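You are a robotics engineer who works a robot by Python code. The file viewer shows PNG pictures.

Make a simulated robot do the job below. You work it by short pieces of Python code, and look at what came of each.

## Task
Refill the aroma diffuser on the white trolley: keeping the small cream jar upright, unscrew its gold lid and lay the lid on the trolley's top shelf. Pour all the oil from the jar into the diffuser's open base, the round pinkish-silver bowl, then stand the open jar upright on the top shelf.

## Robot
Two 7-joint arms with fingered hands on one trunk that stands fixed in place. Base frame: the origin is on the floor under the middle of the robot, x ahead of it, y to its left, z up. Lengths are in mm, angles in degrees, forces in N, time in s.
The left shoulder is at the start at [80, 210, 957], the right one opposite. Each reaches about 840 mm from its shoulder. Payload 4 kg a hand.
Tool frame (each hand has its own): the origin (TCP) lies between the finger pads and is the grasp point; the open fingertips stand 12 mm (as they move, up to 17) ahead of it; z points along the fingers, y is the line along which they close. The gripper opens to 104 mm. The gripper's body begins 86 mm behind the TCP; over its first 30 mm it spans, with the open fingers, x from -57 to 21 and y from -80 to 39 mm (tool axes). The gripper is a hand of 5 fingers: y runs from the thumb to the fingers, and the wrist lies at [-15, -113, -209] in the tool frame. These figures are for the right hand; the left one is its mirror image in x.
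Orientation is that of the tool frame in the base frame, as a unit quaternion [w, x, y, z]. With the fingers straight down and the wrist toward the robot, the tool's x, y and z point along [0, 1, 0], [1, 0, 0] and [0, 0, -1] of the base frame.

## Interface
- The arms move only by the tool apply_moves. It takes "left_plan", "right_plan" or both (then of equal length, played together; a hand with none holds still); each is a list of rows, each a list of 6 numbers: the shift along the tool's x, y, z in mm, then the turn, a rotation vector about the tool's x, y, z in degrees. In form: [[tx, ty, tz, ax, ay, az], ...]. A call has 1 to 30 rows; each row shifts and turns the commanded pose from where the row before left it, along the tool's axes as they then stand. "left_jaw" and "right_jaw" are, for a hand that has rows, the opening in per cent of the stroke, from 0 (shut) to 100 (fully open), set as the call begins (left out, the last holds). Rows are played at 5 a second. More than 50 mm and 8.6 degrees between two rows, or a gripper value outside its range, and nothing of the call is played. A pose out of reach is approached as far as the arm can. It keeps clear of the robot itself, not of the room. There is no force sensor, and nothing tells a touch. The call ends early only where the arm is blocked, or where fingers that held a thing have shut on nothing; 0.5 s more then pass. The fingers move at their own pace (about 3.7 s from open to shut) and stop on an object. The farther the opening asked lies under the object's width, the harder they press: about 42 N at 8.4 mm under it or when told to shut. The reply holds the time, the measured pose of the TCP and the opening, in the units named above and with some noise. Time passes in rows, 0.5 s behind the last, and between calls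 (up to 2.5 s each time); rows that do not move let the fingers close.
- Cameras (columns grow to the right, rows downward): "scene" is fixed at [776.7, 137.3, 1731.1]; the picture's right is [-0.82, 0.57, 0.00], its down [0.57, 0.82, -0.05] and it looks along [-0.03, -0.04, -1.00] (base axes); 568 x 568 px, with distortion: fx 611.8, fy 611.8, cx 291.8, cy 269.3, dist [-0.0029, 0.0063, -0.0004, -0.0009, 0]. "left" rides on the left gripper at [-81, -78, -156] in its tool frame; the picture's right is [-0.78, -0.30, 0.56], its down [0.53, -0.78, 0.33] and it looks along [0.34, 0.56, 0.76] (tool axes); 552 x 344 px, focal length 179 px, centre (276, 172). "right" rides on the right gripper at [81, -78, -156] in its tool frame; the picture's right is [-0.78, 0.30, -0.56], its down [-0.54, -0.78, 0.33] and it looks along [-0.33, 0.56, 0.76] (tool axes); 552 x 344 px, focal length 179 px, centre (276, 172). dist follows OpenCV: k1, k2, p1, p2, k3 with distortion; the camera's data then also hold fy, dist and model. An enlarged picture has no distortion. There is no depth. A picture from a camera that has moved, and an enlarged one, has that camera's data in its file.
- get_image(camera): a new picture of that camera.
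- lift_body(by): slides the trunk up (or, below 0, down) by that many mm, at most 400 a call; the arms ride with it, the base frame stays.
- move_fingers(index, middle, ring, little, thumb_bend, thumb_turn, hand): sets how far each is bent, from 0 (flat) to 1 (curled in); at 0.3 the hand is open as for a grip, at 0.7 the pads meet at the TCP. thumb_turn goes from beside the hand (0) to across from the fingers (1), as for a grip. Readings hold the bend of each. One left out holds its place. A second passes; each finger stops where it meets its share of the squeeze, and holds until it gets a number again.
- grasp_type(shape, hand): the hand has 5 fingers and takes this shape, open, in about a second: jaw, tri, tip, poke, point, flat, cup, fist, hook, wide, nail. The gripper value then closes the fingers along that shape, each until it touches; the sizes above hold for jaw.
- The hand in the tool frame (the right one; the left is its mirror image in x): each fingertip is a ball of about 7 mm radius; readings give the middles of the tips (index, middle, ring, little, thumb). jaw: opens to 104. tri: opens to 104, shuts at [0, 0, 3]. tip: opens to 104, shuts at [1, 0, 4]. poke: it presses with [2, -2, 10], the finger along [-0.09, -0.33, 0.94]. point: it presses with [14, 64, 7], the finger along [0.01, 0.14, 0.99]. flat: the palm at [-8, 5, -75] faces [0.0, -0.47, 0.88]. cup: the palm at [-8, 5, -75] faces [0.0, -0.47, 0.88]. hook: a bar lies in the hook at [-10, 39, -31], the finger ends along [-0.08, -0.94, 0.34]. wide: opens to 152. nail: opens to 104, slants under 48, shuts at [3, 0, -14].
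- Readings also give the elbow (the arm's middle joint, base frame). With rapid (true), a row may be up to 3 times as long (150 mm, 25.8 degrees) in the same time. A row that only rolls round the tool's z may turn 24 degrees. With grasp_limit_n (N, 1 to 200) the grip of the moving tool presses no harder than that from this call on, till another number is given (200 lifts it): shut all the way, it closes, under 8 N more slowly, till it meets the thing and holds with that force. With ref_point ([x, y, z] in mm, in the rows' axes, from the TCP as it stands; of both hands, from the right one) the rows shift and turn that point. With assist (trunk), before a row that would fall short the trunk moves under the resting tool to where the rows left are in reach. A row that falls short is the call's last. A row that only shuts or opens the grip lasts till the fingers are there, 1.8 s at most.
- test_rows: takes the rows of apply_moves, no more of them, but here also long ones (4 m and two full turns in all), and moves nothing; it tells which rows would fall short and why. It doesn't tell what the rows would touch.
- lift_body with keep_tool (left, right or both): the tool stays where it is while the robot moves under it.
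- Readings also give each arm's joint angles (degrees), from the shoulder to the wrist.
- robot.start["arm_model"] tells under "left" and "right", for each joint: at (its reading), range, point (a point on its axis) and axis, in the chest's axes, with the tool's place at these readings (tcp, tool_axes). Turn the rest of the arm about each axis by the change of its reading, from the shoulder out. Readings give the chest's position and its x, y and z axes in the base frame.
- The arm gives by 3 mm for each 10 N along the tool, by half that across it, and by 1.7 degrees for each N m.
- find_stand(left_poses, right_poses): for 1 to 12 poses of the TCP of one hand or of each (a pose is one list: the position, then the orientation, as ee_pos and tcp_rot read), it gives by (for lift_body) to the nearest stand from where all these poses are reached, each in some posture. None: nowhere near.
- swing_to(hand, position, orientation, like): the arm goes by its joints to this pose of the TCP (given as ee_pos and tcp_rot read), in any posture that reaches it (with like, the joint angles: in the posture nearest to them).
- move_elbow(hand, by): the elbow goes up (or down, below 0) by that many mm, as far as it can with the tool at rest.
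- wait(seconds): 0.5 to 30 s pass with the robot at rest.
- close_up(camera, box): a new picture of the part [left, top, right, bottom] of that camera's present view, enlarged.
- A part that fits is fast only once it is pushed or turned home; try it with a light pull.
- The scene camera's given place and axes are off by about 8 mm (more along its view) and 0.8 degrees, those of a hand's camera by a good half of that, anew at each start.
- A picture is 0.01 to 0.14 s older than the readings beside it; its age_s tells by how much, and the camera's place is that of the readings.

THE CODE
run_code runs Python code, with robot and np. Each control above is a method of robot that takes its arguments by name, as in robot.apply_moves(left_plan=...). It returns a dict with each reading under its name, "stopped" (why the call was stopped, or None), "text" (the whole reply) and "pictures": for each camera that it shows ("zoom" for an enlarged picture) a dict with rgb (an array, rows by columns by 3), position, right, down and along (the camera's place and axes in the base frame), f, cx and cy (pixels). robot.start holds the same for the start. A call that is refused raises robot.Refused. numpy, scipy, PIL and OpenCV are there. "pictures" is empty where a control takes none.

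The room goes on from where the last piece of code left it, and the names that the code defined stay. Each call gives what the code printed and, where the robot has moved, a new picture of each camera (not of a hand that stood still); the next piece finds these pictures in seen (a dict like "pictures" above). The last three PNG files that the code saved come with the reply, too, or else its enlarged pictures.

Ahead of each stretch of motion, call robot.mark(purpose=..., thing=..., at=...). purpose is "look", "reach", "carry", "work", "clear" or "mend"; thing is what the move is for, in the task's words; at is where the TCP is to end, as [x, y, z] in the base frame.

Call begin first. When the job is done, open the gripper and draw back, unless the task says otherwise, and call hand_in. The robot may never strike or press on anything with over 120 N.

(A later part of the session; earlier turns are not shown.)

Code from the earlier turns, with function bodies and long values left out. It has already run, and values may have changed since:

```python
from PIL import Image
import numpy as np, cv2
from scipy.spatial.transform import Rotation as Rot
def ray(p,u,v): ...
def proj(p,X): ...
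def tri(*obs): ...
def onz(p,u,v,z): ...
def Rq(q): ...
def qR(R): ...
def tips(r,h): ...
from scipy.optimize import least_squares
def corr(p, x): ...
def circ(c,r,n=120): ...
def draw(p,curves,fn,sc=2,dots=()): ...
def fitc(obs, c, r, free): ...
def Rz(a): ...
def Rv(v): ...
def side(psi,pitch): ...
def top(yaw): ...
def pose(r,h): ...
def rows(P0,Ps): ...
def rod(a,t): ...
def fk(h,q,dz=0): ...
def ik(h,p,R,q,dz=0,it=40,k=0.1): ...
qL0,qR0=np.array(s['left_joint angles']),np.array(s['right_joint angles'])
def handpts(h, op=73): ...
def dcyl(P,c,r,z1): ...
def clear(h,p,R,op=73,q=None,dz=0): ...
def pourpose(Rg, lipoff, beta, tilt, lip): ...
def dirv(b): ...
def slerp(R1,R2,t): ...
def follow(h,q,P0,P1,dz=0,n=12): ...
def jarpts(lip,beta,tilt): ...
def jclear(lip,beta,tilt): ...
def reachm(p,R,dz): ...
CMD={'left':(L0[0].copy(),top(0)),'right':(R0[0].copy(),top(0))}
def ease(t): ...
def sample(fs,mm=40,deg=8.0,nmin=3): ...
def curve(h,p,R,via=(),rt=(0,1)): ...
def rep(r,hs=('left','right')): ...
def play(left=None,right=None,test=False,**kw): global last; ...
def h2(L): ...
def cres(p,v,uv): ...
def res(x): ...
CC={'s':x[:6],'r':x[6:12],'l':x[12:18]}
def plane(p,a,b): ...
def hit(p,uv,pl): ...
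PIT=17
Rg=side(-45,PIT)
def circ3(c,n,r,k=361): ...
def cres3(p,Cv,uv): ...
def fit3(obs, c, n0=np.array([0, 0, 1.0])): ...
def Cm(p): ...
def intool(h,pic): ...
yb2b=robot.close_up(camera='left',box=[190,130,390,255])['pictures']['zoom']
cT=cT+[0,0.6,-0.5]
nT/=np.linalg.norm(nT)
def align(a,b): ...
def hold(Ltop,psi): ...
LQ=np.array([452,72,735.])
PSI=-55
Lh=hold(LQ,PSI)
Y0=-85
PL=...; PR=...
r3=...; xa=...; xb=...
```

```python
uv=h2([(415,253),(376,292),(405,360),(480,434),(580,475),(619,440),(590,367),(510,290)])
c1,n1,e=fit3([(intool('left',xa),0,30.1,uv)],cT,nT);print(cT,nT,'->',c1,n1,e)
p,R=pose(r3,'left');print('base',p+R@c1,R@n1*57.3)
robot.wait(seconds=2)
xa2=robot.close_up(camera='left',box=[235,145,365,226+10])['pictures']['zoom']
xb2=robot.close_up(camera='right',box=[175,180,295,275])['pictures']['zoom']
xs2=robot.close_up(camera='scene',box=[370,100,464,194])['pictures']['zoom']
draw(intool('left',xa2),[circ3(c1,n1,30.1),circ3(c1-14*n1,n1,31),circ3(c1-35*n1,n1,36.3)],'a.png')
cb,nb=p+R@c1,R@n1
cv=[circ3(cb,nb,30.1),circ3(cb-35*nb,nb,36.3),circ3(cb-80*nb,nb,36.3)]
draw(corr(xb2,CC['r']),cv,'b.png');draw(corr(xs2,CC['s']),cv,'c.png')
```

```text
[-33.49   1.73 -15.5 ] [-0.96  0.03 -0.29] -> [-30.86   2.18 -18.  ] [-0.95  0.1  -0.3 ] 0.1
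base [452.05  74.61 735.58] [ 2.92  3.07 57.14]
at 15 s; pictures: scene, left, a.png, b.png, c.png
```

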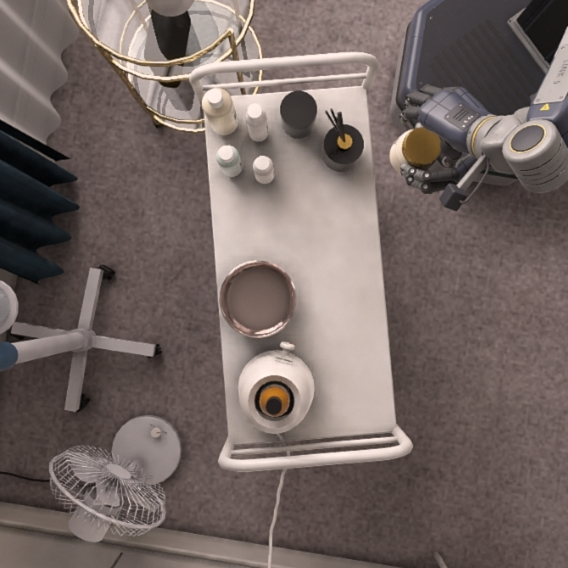

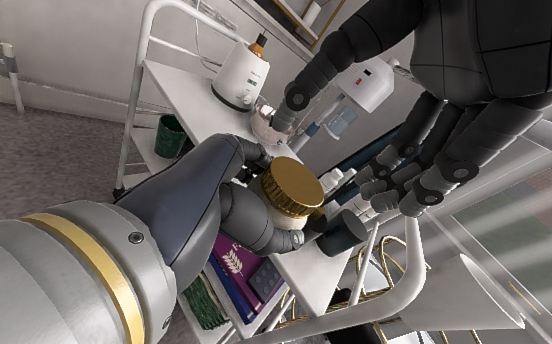

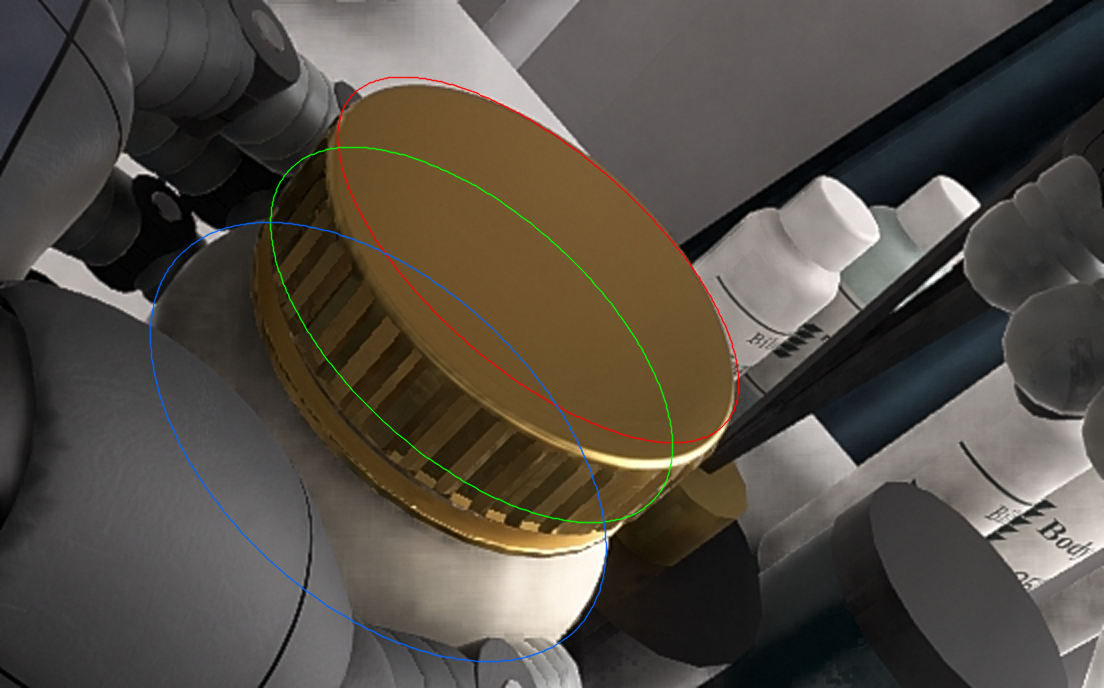

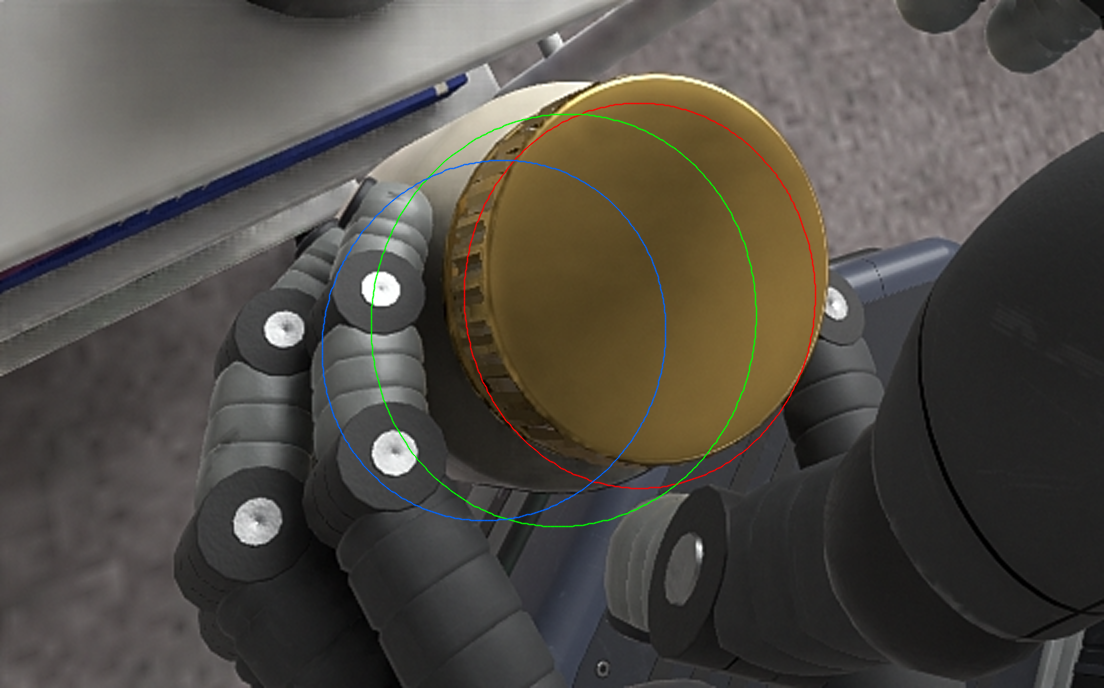

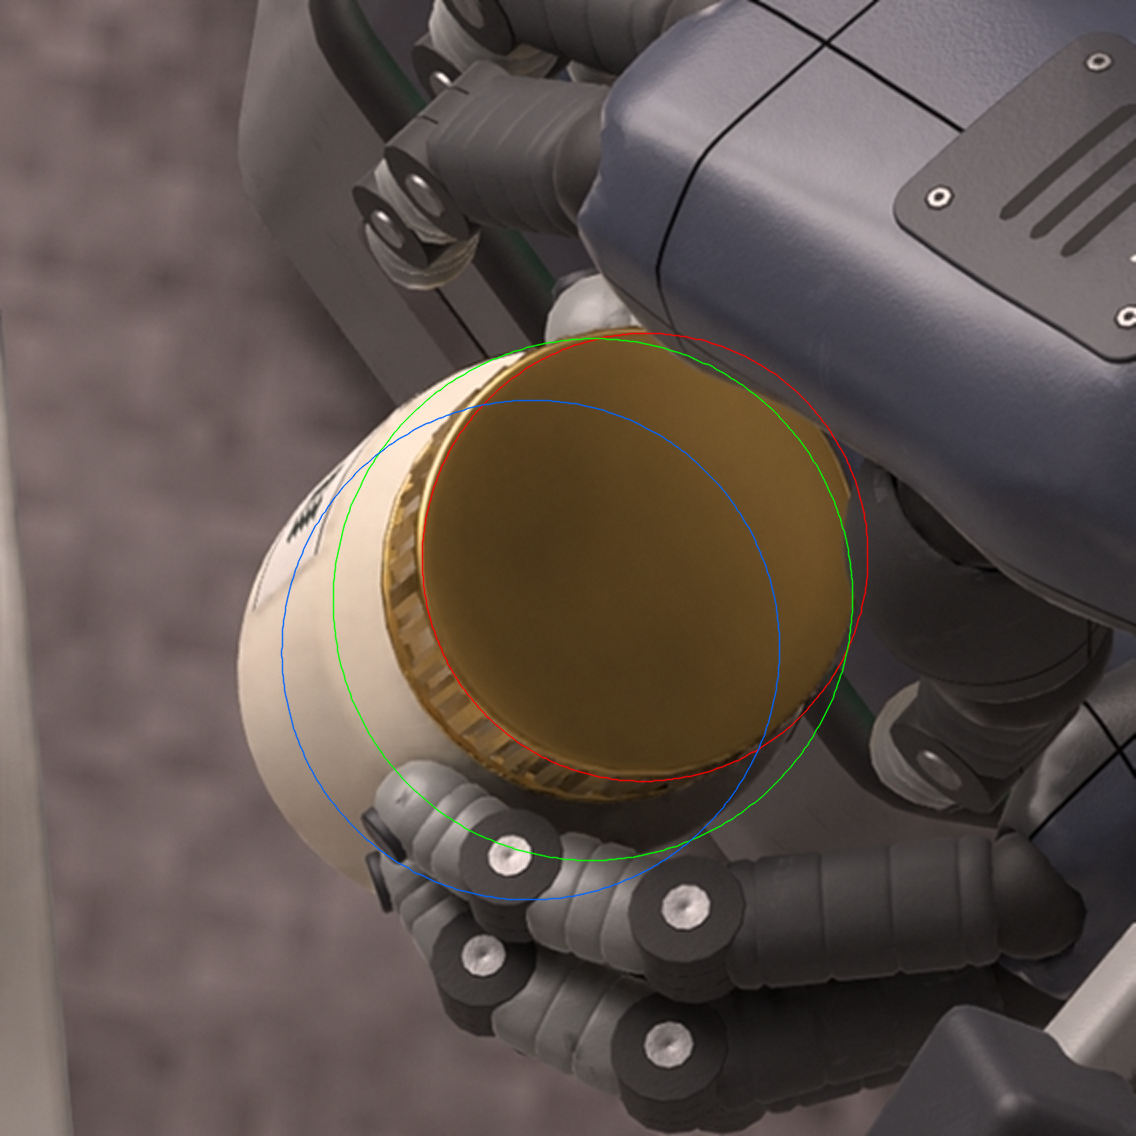

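```python
uv=h2([(420,85),(328,160),(380,285),(500,405),(650,462),(736,385),(690,255),(560,135)])
c2,n2,e=fit3([(intool('left',xa2),0,30.1,uv)],c1,n1);print(c2,n2,e,'pitch',np.degrees(np.arctan2(-n2[2],-n2[0])))
print('base',p+R@c2,R@n2*57.3)
ob=[(corr(xs2,CC['s']),0,30.1,h2([(421,550),(630,330),(855,560),(640,773),(485,710),(480,400)])),(corr(xs2,CC['s']),82,36,h2([(238,670),(275,800),(350,880)])),(corr(xs2,CC['s']),36,36.3,h2([(316,552)])),(corr(xs2,CC['s']),78.5,36.3,h2([(254,608)])),(corr(xs2,CC['s']),18.5,31,h2([(382,580),(610,802),(450,737)]))]
print(fit3(ob,p+R@c2))
g=robot.close_up(camera='left',box=[235,145,365,236]);xa3=g['pictures']['zoom'];print(g['text'])
draw(intool('left',xa3),[circ3(c2,n2,30.1),circ3(c2-14*n2,n2,31),circ3(c2-35*n2,n2,36.3)],'a.png')
```

```text
[-29.71   1.39 -17.38] [-0.93  0.06 -0.36] 1.2 pitch 20.868073826236163
base [451.59  73.97 734.28] [-0.95  4.39 57.12]
(array([450.25,  73.09, 729.31]), array([-0.04,  0.05,  1.  ]), np.float64(1.8))
3.78 times; it has an f, cx and cy of its own
at 15 s; pictures: a.png
```

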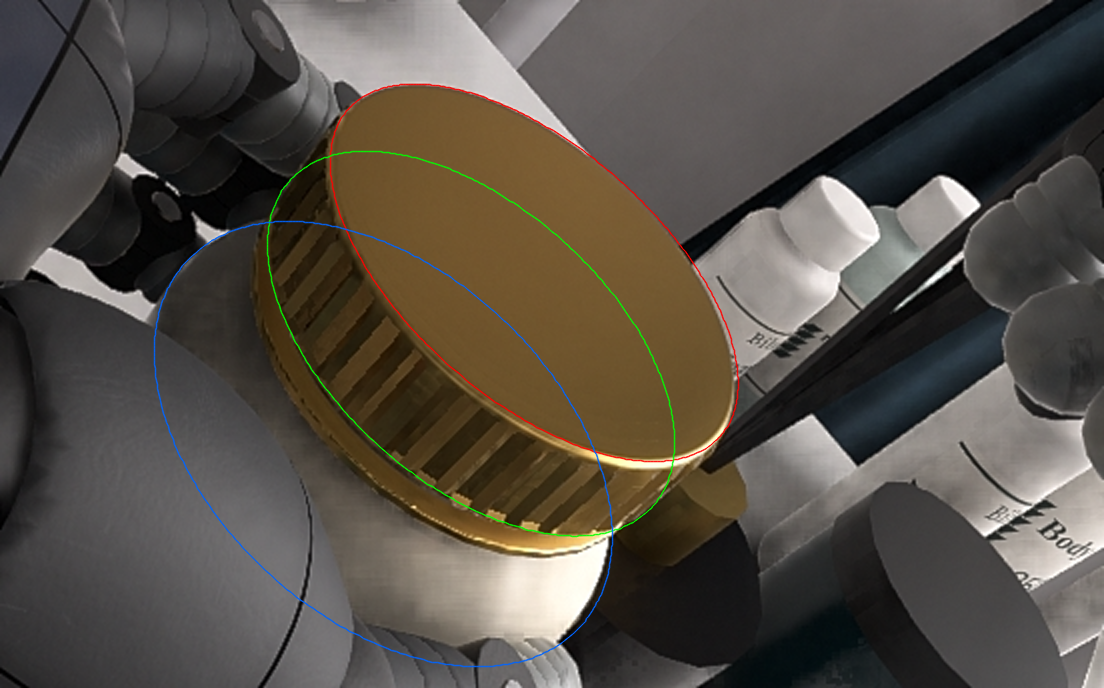

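```python
def warp(p_,box=(235,145,335,250),sc=6):
    k=sc*178.7/p_['f'];M=np.array([[k,0,-k*p_['cx']+sc*(276-box[0])],[0,k,-k*p_['cy']+sc*(172-box[1])]])
    return cv2.warpAffine(np.ascontiguousarray(p_['rgb']),M,((box[2]-box[0])*sc,(box[3]-box[1])*sc),flags=cv2.INTER_CUBIC)
W=[warp(t) for t in(yb2b,xa,xa2)]
gr=[cv2.cvtColor(w,cv2.COLOR_RGB2GRAY) for w in W]
Image.fromarray(np.hstack(W)).save('a.png')
Image.fromarray(np.hstack([np.dstack([gr[0],gr[1],gr[1]]),np.dstack([gr[1],gr[2],gr[2]])])).save('b.png')
```

```text
at 15 s; pictures: a.png, b.png
```

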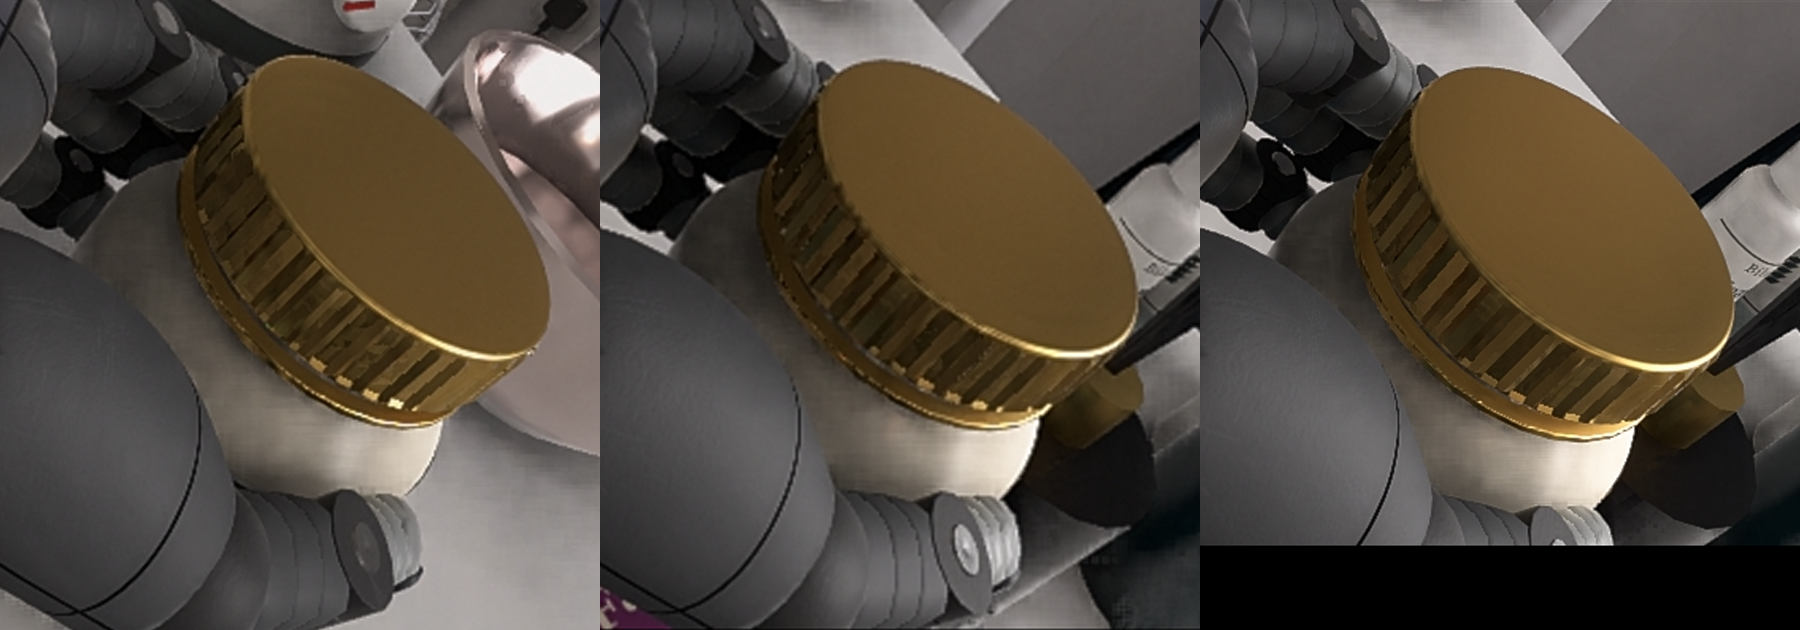

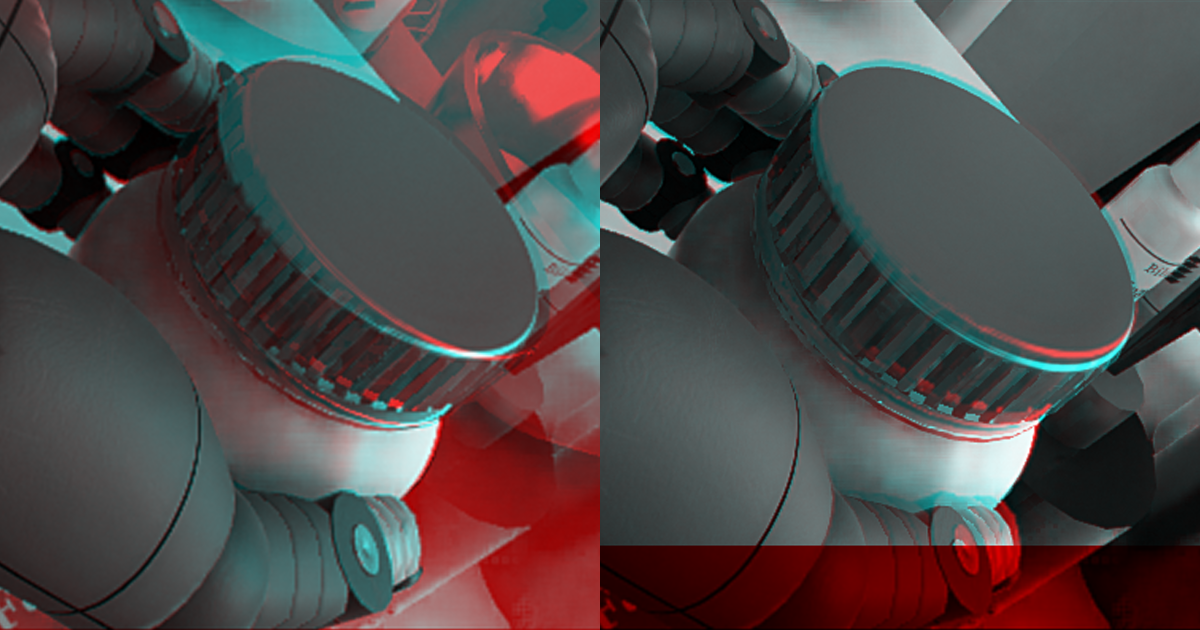

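```python
pl_,Rl_=pose(r3,'left');pr_,Rr_=pose(r3,'right')
uv=np.array(h2([(783,365),(812,420),(862,475),(1003,490),(412,110)]))
T=tips(r3,'right');cam=intool('left',xa)
o=least_squares(lambda d:(proj(cam,(T+d-pl_)@Rl_)-uv).ravel(),np.zeros(3));print('right hand offset seen by left',o.x,o.fun)
print('lid - right TCP (left cam)',pl_+Rl_@c2-pr_-o.x)
# right camera: fix its offset on its own fingertips
uv=np.array(h2([(631,293),(685,327),(742,354),(826,362)]));Tt=np.array(r3['right_fingertips'])[:4]
c0=CC['r'].copy()
def f(d):
    CC['r']=c0+np.r_[d,0,0,0,0];return (proj(intool('right',xb),Tt)-uv).ravel()
o=least_squares(f,np.zeros(2));f(o.x);print(CC['r'],o.fun)
ob=[(intool('right',xb2),0,30.1,h2([(484,275),(660,74),(828,270),(660,461),(535,410),(535,135),(780,135),(780,405)])),(intool('right',xb2),18.5,31,h2([(445,275),(490,410),(490,150)]))]
c,n,e=fit3(ob,np.array([0,0,40.]),np.array([0,0,-1.]));print('lid - right TCP (right cam)',Rr_@c,Rr_@n*57.3,e)
```

```text
right hand offset seen by left [-0.58  1.63 -3.98] [ 2.12 -0.29 -0.52  1.78 -0.85 -0.93 -2.19  2.82  2.12 -3.72]
lid - right TCP (left cam) [  0.87   1.04 -36.74]
[ 2.95 -1.27  7.37  0.38  0.54 -0.1 ] [ 0.88 -0.79 -0.11  1.11 -0.55  0.94 -0.25 -1.22]
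lid - right TCP (right cam) [  0.94   2.72 -38.16] [-0.36  5.36 57.05] 1.2
at 15 s; pictures: none, as the robot has not moved
```

```python
cT=c2.copy();nb=np.array([-1.2,4.3,57.1]);nb/=np.linalg.norm(nb);nT=Rl_.T@nb
p,R=CMD['left'];Rn=align(nb,np.array([0,0,1.]))@R;pn=p+R@cT-Rn@cT
AX=CMD['right'][0]+[0.9,1.8,-37.5]   # lid top, in the right hand's commanded coordinates
tg=AX+[0,0,-4.5]+1.3*top(Y0)[:,0]
PL,PR=sample([curve('left',pn,Rn),curve('right',tg,top(Y0),via=[tg+[0,0,20]])],mm=14)
robot.mark(purpose='reach',thing='gold lid',at=tg.tolist())
r=play(left=PL,right=PR);print(r['left_fingertips'])
xa=robot.close_up(camera='left',box=[215,120,395,260])['pictures']['zoom']
xb=robot.close_up(camera='right',box=[185,130,345,250])['pictures']['zoom']
draw(intool('left',xa),[circ3(cT,nT,30.1)],'a.png');draw(xb,[],'b.png')
```

```text
t 16.6 stopped None
left [454.   71.1 699.8] err [0.19 0.94 1.89] [-0.54 -0.09 -0.14] open 53.3 [0.47, 0.45, 0.46, 0.52, 0.55, 0.99] q [31.7, -26.2, -31.9, 120.3, 28.7, -29.4, 31.0]
right [454.2  73.1 733.4] err [ 0.   -0.81  0.4 ] [-0.23 -0.01  0.04] open 79.4 [0.4, 0.4, 0.4, 0.39, 0.4, 1.0] q [-72.5, 80.0, 71.5, 50.5, -107.0, -107.8, 101.6]
[[-6.0, 37.2, 3.7], [10.7, 39.1, 4.6], [27.6, 39.1, 0.0], [42.7, 32.9, -12.0], [-0.7, -36.1, 3.2]]
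at 17 s; pictures: scene, right, left, a.png, b.png
```

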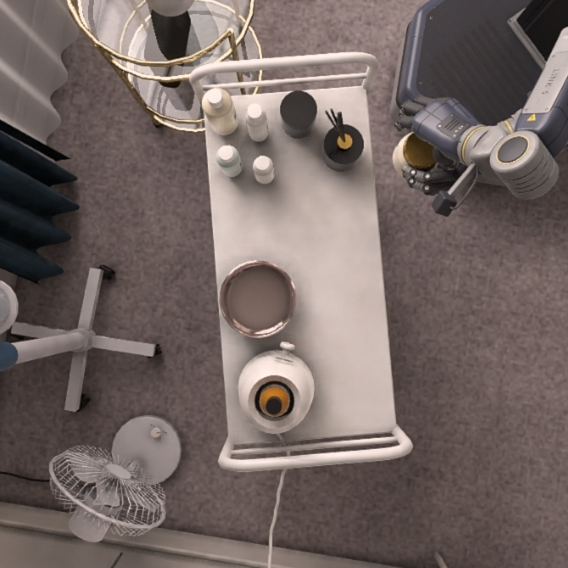

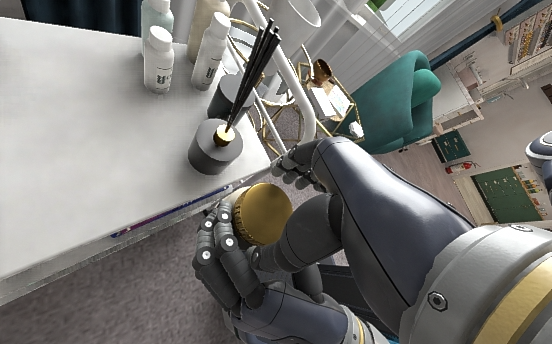

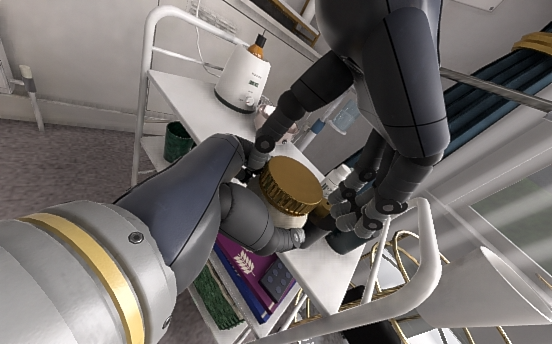

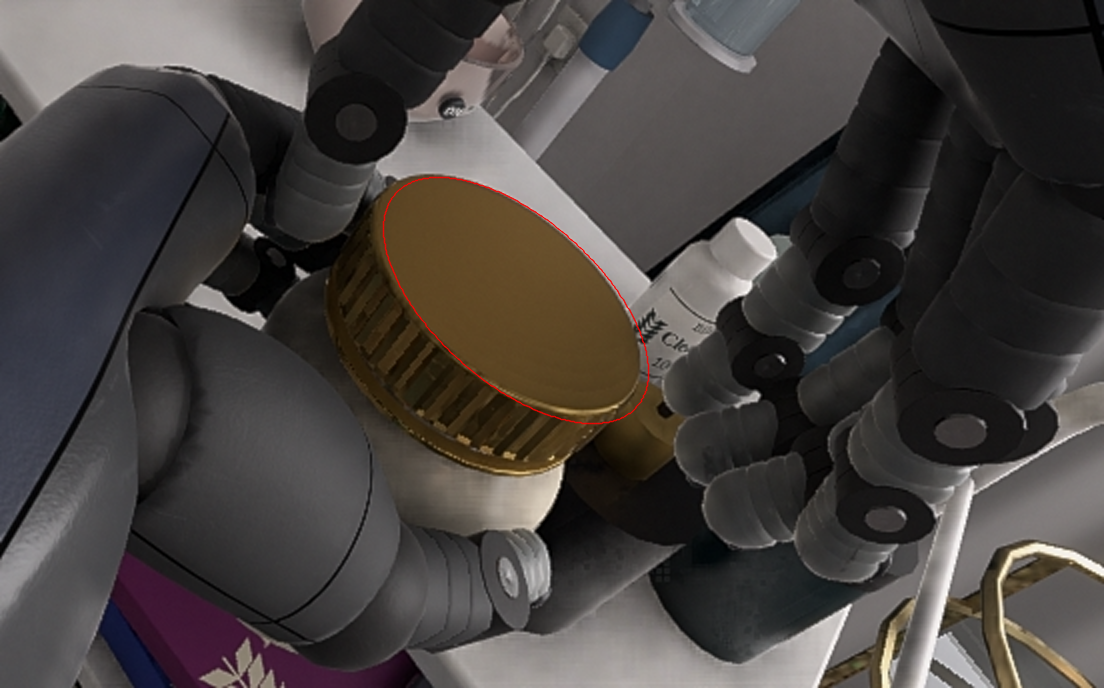

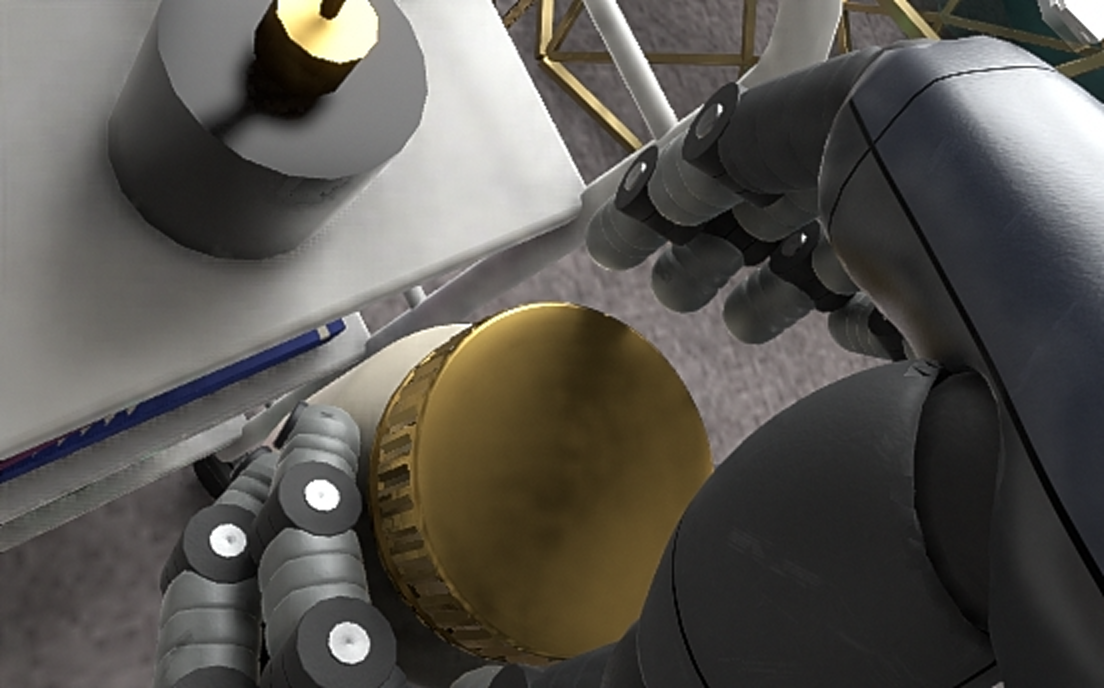

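```python
r4=last;pl_,Rl_=pose(r4,'left');pr_,Rr_=pose(r4,'right')
c3,n3,e=fit3([(intool('left',xa),0,30.1,h2([(425,174),(373,220),(405,295),(480,367),(585,412),(640,365),(605,275),(520,204)]))],cT,nT);print(c3,n3,e,Rl_@n3*57.3)
uv=np.array(h2([(690,388),(706,447),(740,510),(842,540),(315,203)]));T=tips(r4,'right');cam=intool('left',xa)
o=least_squares(lambda d:(proj(cam,(T+d-pl_)@Rl_)-uv).ravel(),np.zeros(3));print(o.x,o.fun)
print('lid in right tool (left cam)',Rr_.T@(pl_+Rl_@c3-pr_-o.x))
ob=[(intool('right',xb),0,30.1,h2([(414,480),(555,303),(711,460),(560,661),(470,620),(450,355),(670,365)])),(intool('right',xb),18.5,31,h2([(371,490),(385,570),(395,395)]))]
c,n,e=fit3(ob,np.array([0,0,-4.]),np.array([0,0,-1.]));print('lid in right tool (right cam)',c,Rr_@n*57.3,e)
```

```text
[-29.31   3.2  -18.5 ] [-0.93  0.09 -0.35] 1.1 [ 1.51  1.02 57.27]
[-1.32 -0.52 -1.87] [ 3.52  0.3   1.29  2.74 -0.46 -1.3  -2.51 -0.5  -0.85 -0.9 ]
lid in right tool (left cam) [-1.34 -5.06 -2.38]
lid in right tool (right cam) [ 0.01 -4.78 -0.51] [ 0.84  4.22 57.14] 1.7
at 17 s; pictures: none, as the robot has not moved
```

```python
p,R=CMD['right'];tg=p+R@[0.8,-4,2.8]
r=play(right=[(tg,R)]*8,right_jaw=42);r5=r;print(r['left_fingertips'],r['right_fingertips'])
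def look2():
    global xa,xb
    xa=robot.close_up(camera='left',box=[215,120,395,260])['pictures']['zoom']
    xb=robot.close_up(camera='right',box=[185,150,345,270])['pictures']['zoom']
    draw(intool('left',xa),[circ3(c3,n3,30.1)],'a.png');draw(intool('right',xb),[circ([-1.5,0,-4.5],30.1)],'b.png')
look2()
```

```text
t 18.7 stopped None
left [454.   70.7 700.8] err [0.19 0.54 2.89] [-0.2  -0.19  0.  ] open 60.0 [0.47, 0.45, 0.46, 0.52, 0.48, 1.0] q [32.1, -26.2, -32.4, 120.5, 27.9, -29.4, 31.1]
right [453.7  77.6 730.5] err [-0.94 -0.37  0.3 ] [-0.23 -0.01 -0.07] open 50.4 [0.49, 0.49, 0.56, 0.55, 0.53, 1.0] q [-72.0, 79.9, 71.6, 48.8, -106.7, -108.0, 103.0]
[[-5.4, 35.9, 4.1], [10.7, 39.1, 4.6], [27.4, 38.6, 0.3], [42.7, 32.9, -12.0], [0.1, -38.3, 2.9]] [[5.4, 33.6, 4.6], [-11.9, 34.1, 4.5], [-27.7, 26.2, -0.1], [-42.3, 28.6, -11.7], [0.4, -34.0, 2.8]]
at 19 s; pictures: scene, right, left, a.png, b.png
```

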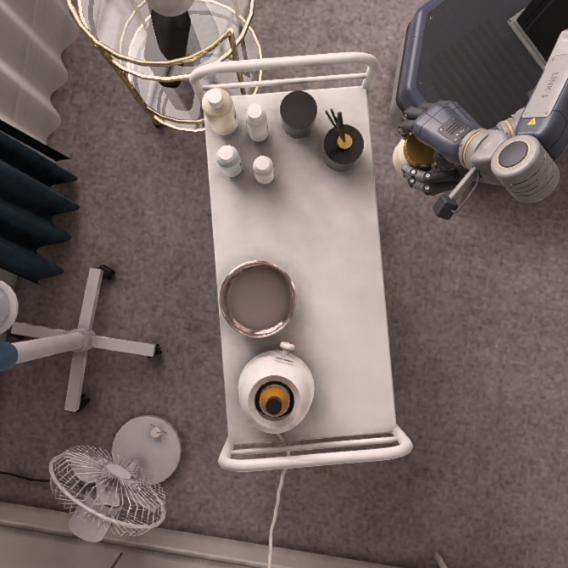

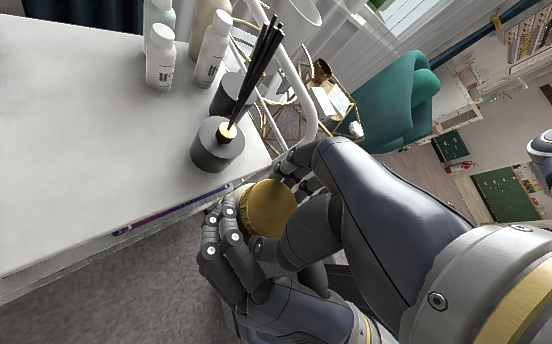

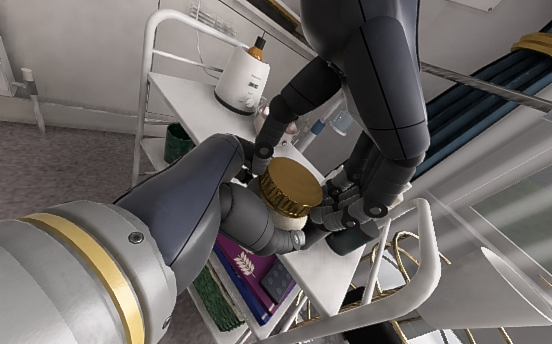

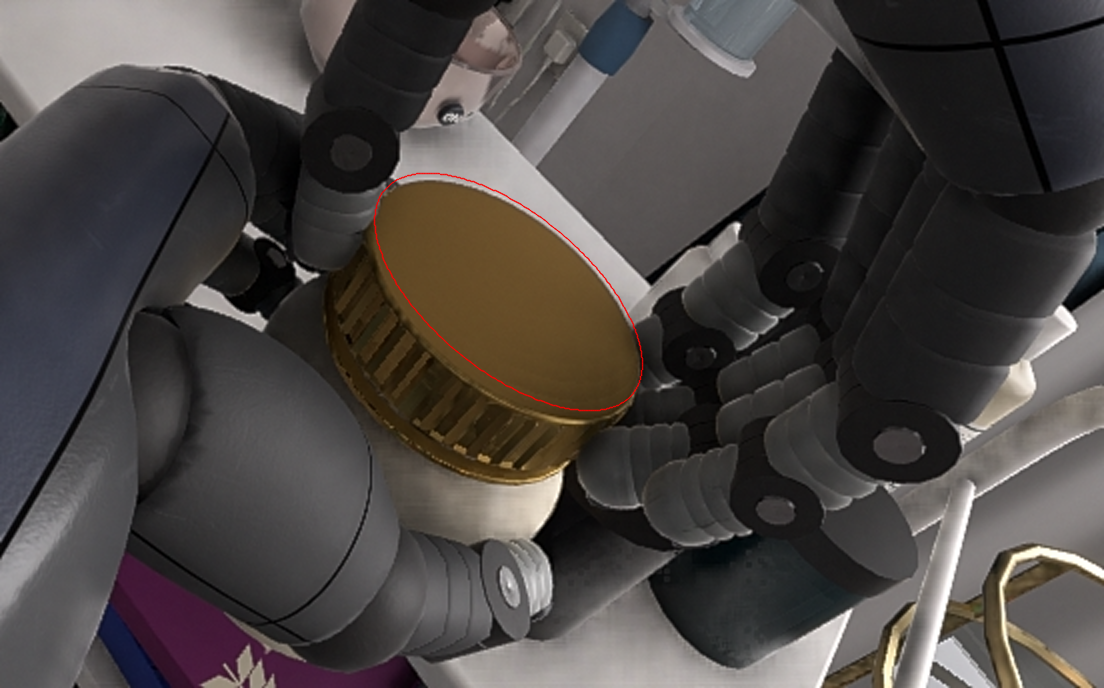

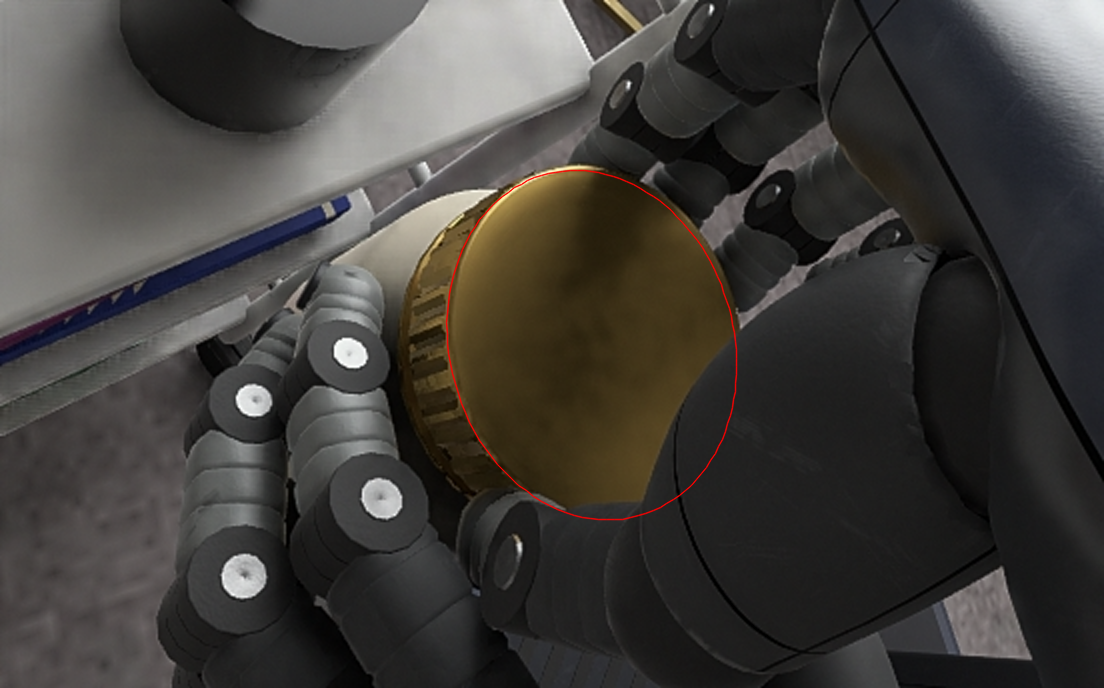

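```python
pl_,Rl_=pose(r5,'left');pr_,Rr_=pose(r5,'right')
c4,n4,e=fit3([(intool('left',xa),0,30.1,h2([(425,181),(370,228),(402,305),(478,378),(585,421),(640,370),(605,280),(520,210)])),(intool('left',xa),18.5,31,h2([(324,305),(350,385),(430,460),(520,484)]))],cT,nT);print(c4,n4,e,Rl_@n4*57.3,'up',c4@n4,'centre',c4-(c4@n4)*n4)
ob=[(intool('right',xb),0,30.1,h2([(448,330),(580,168),(737,320),(490,210),(690,225),(485,445)])),(intool('right',xb),18.5,31,h2([(399,350),(412,420),(420,270),(460,490)]))]
c,n,e=fit3(ob,np.array([0,0,-4.]),np.array([0,0,-1.]));print('right cam',c,Rr_@n*57.3,e)
xs=robot.close_up(camera='scene',box=[370,100,464,194])['pictures']['zoom']
cb=pr_+Rr_@c
cv=[circ(cb,30.1),circ(cb-[0,0,18.5],31),circ(cb-[0,0,36],36.3),circ(cb-[0,0,82],36)]
draw(corr(xs,CC['s']),cv,'c.png')
draw(intool('right',xb),[(k-pr_)@Rr_ for k in cv],'b.png')
```

```text
[-28.54   1.59 -18.89] [-0.93  0.09 -0.37] 1.6 [ 0.89  1.31 57.28] up 33.49116952573158 centre [ 2.5  -1.33 -6.66]
right cam [-2.17  0.52 -4.32] [ 1.6   1.19 57.27] 1.2
at 19 s; pictures: c.png, b.png
```

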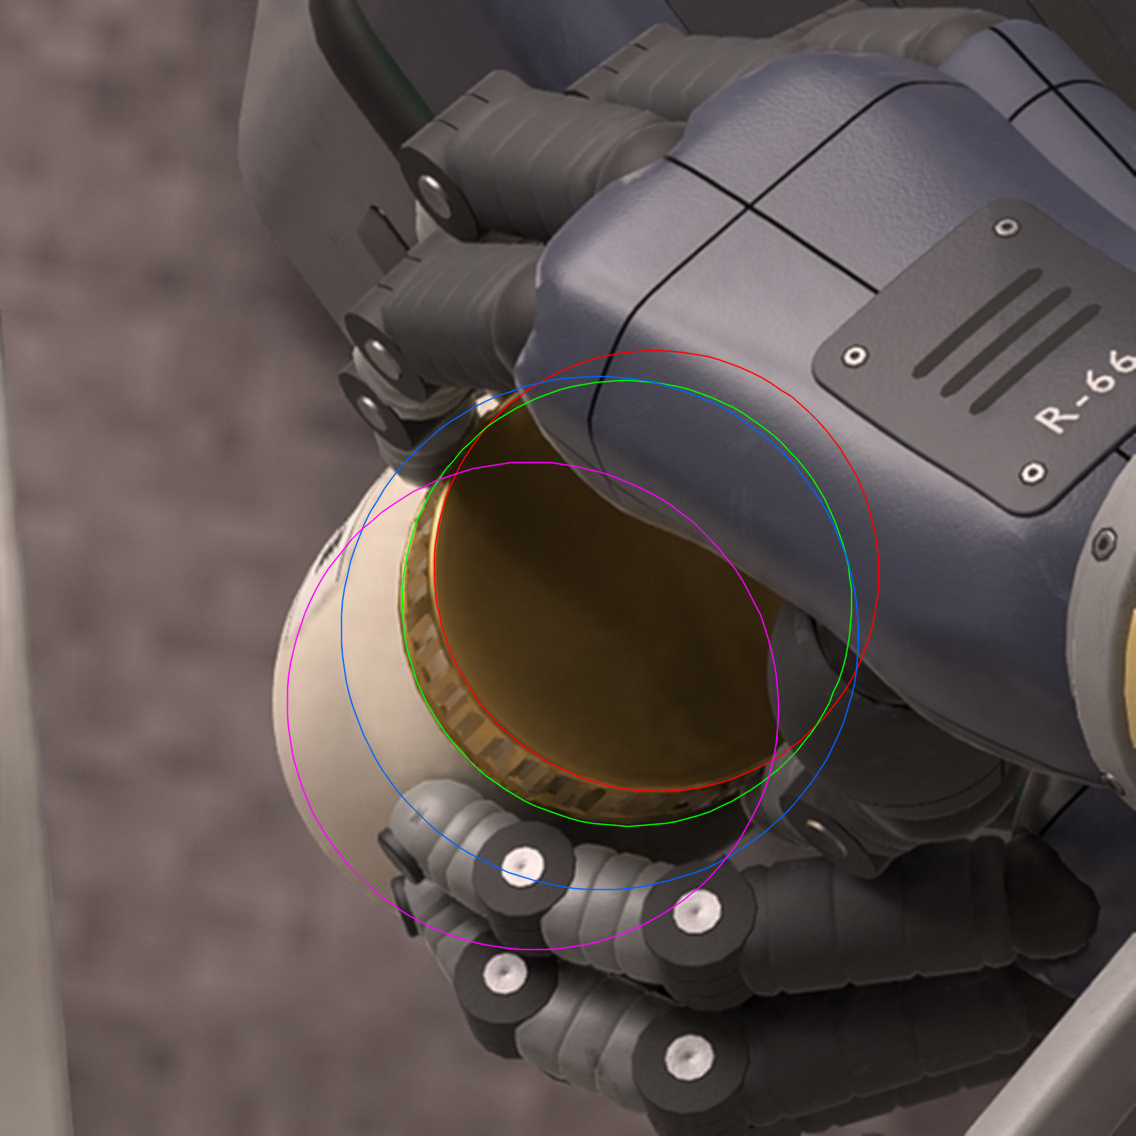

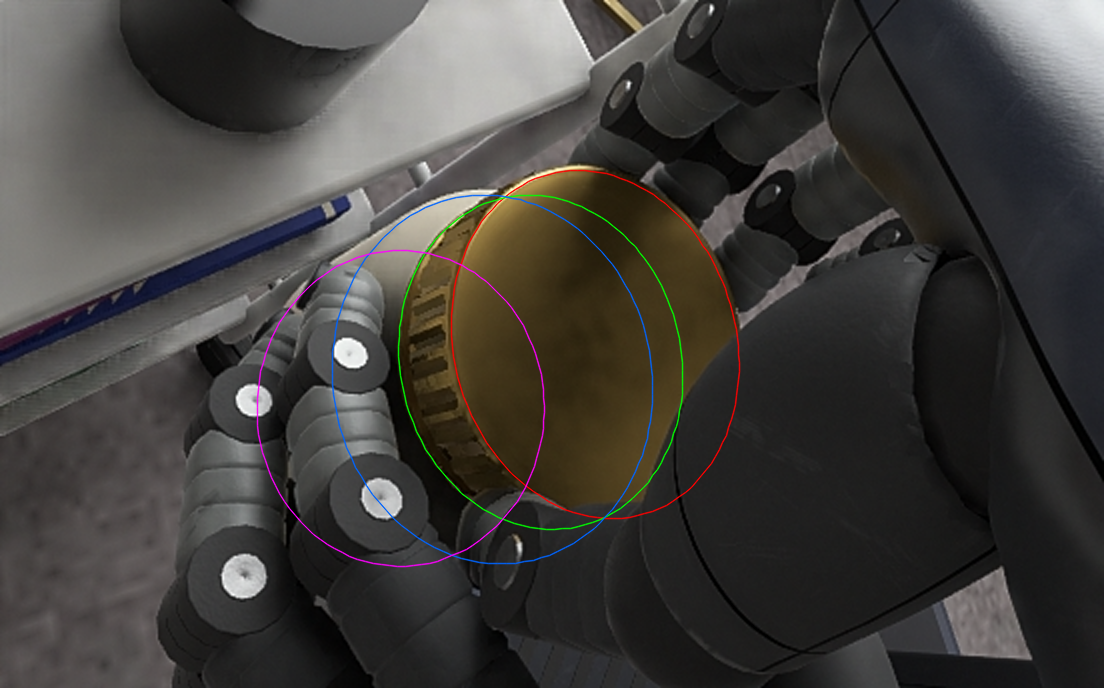

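```python
p,R=CMD['left'];top_c=p+R@c4
nT=side(0,18).T@[0,0,1]+[0,0.02,0];nT/=np.linalg.norm(nT)
hv=np.cross(nT,[0,1,0]);hv*=np.sign(hv[2])
cT=41*nT-7.5*hv+[0,0.7,0]
Ln=hold(top_c,PSI);print(Ln[0]-p,np.degrees(Rot.from_matrix(R.T@Ln[1]).as_rotvec()),cT)
robot.mark(purpose='mend',thing='small cream jar',at=Ln[0].tolist())
f=curve('left',*Ln)
r=play(left=[f(0),f(0),f(.1),f(.5),f(1)],left_jaw=72);print(r['left_fingertips'],r['right_fingertips'])
r=robot.move_fingers(index=0.52,middle=0.52,ring=0.47,little=0.40,thumb_bend=0.56,hand='left');last=r;rep(r);print(r['left_fingertips'],r['right_fingertips'])
c3,n3=cT,nT;look2()
```

```text
[-0.79 -0.82 -7.54] [ 0.6  -3.22 -2.27] [-36.67   1.52 -19.8 ]
t 21.7 stopped None
left [453.6  69.1 691.4] err [ 0.58 -0.24  1.02] [-0.07 -0.02 -0.1 ] open 75.4 [0.41, 0.41, 0.41, 0.41, 0.41, 0.99] q [29.3, -26.3, -29.4, 118.3, 34.5, -27.1, 29.4]
right [453.7  77.8 730.1] err [-0.94 -0.17 -0.1 ] [-0.23 -0.01 -0.07] open 46.2 [0.49, 0.49, 0.56, 0.56, 0.55, 1.0] q [-72.1, 79.8, 71.6, 48.8, -106.6, -107.9, 103.0]
[[-5.5, 44.1, 4.7], [11.2, 44.6, 3.8], [27.7, 45.2, 0.5], [41.6, 46.1, -14.7], [-0.3, -45.7, 2.8]] [[5.4, 33.6, 4.6], [-10.9, 35.2, 4.2], [-27.2, 25.6, -0.3], [-42.3, 28.6, -11.7], [-1.0, -32.6, 2.7]]
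t 23.2 stopped None
left [455.   69.4 692.5] err [1.98 0.06 2.12] [-0.01  0.2   0.18] open 60.2 [0.49, 0.49, 0.48, 0.42, 0.45, 0.98] q [29.5, -26.1, -29.4, 118.2, 34.3, -27.2, 29.5]
right [453.8  76.5 731.2] err [-0.84 -1.47  1.  ] [-0.7   0.2  -0.19] open 48.5 [0.49, 0.49, 0.56, 0.56, 0.54, 1.0] q [-72.0, 79.8, 71.6, 48.8, -106.8, -108.3, 102.9]
[[-5.9, 34.0, 4.3], [10.8, 34.2, 4.7], [27.5, 36.9, 0.3], [41.6, 46.1, -14.7], [-4.5, -40.5, 2.5]] [[5.4, 33.6, 4.6], [-10.9, 35.2, 4.2], [-26.9, 25.4, -0.3], [-42.3, 28.6, -11.7], [-0.6, -33.7, 2.4]]
at 23 s; pictures: scene, left, a.png, b.png
```

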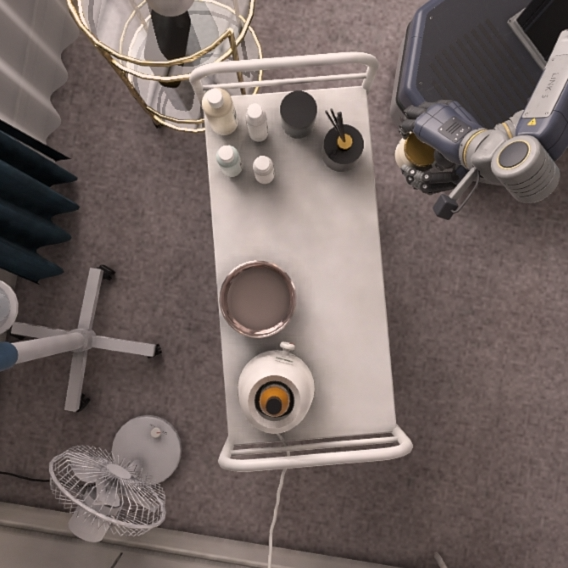

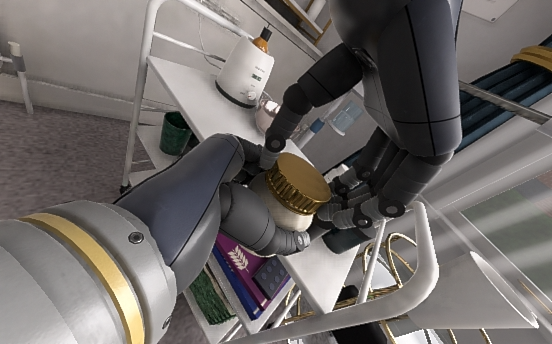

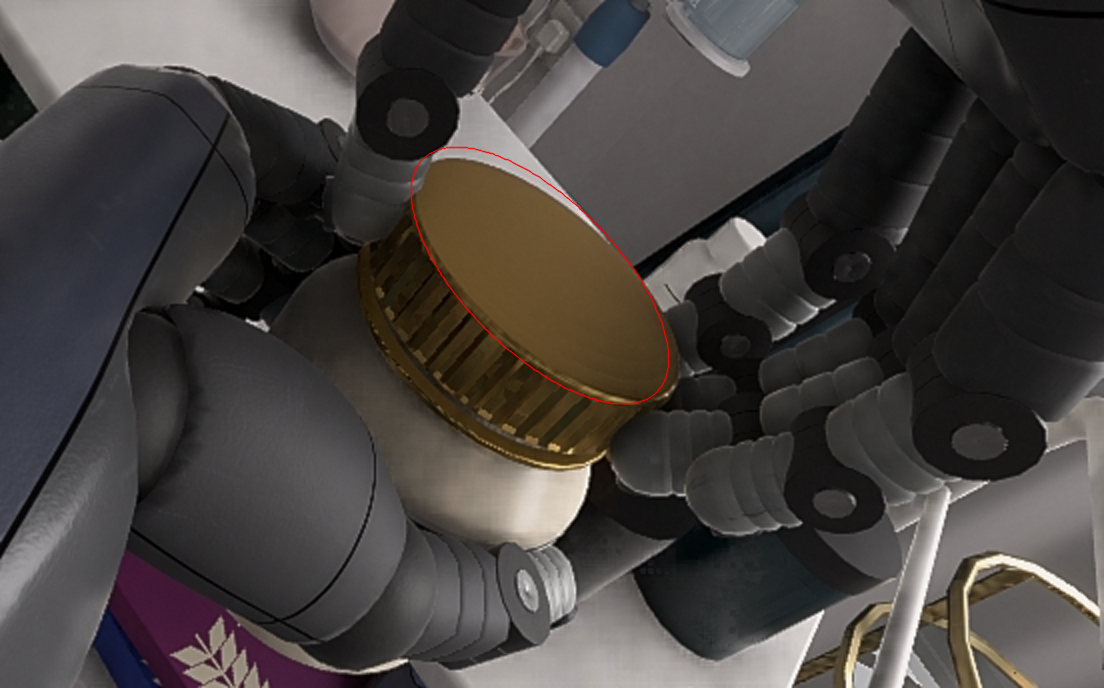

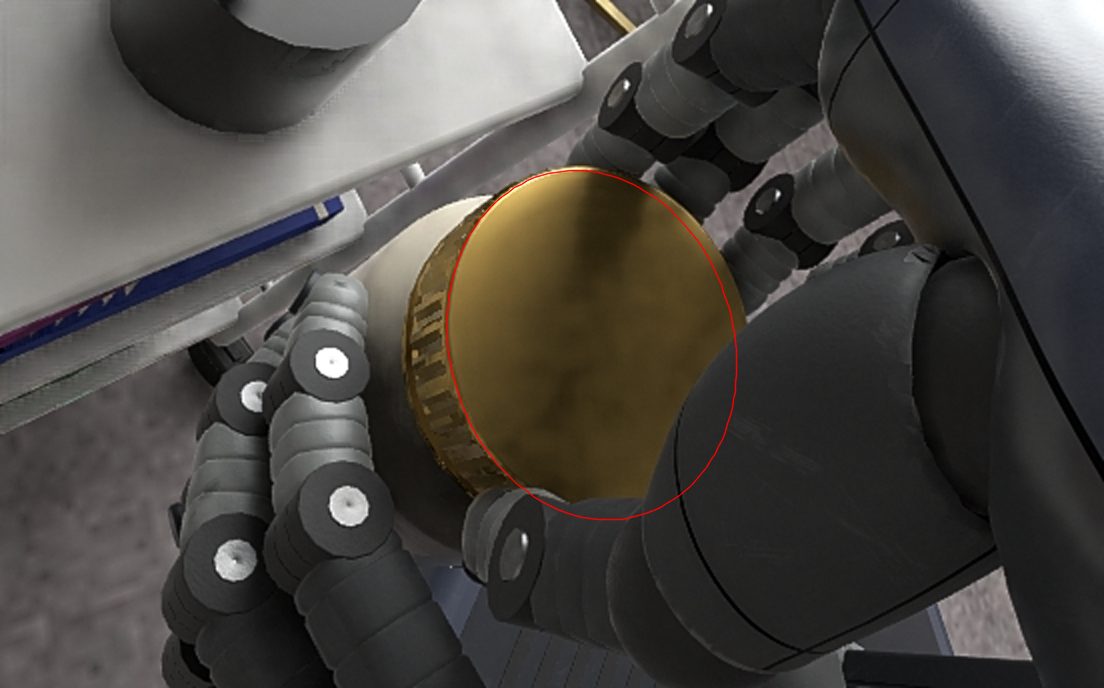

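```python
r6=last;pl_,Rl_=pose(r6,'left');pr_,Rr_=pose(r6,'right')
cam=intool('left',xa)
c5,n5,e=fit3([(cam,0,30.1,h2([(455,158),(411,205),(445,280),(520,352),(630,402),(679,365),(640,275),(550,192)])),(cam,18.5,31,h2([(357,275),(385,360),(470,438),(560,469)])),(cam,36,36.3,h2([(300,283),(560,538),(586,490)])),(cam,82,36,h2([(350,673),(280,655),(400,665)]))],cT,nT);print(c5,n5,e,Rl_@n5*57.3,'up',c5@n5,'centre',c5-(c5@n5)*n5)
ob=[(intool('right',xb),0,30.1,h2([(446,330),(582,167),(746,320),(490,207),(700,225),(485,450)])),(intool('right',xb),18.5,31,h2([(404,350),(414,420),(422,270),(465,490)]))]
c,n,e=fit3(ob,np.array([0,0,-4.]),np.array([0,0,-1.]));print('right cam',c,Rr_@n*57.3,e)
xs=robot.close_up(camera='scene',box=[370,100,464,194])['pictures']['zoom']
cb=pr_+Rr_@c;nb=Rl_@n5
def jar(c,n):return [circ3(c,n,30.1),circ3(c-18.5*n,n,31),circ3(c-36*n,n,36.3),circ3(c-82*n,n,36)]
draw(corr(xs,CC['s']),jar(cb,nb),'c.png');draw(cam,jar(c5,n5),'a.png',dots=r6['left_fingertips'])
draw(intool('right',xb),[(k-pr_)@Rr_ for k in jar(cb,nb)],'b.png')
```

```text
[-37.55  -0.95 -21.72] [-0.95  0.1  -0.31] 2.9 [ 4.02  2.71 57.09] up 42.11242315515627 centre [ 2.29 -5.23 -8.77]
right cam [-1.82  0.26 -5.63] [ 4.36  3.66 57.02] 0.9
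at 23 s; pictures: c.png, a.png, b.png
```

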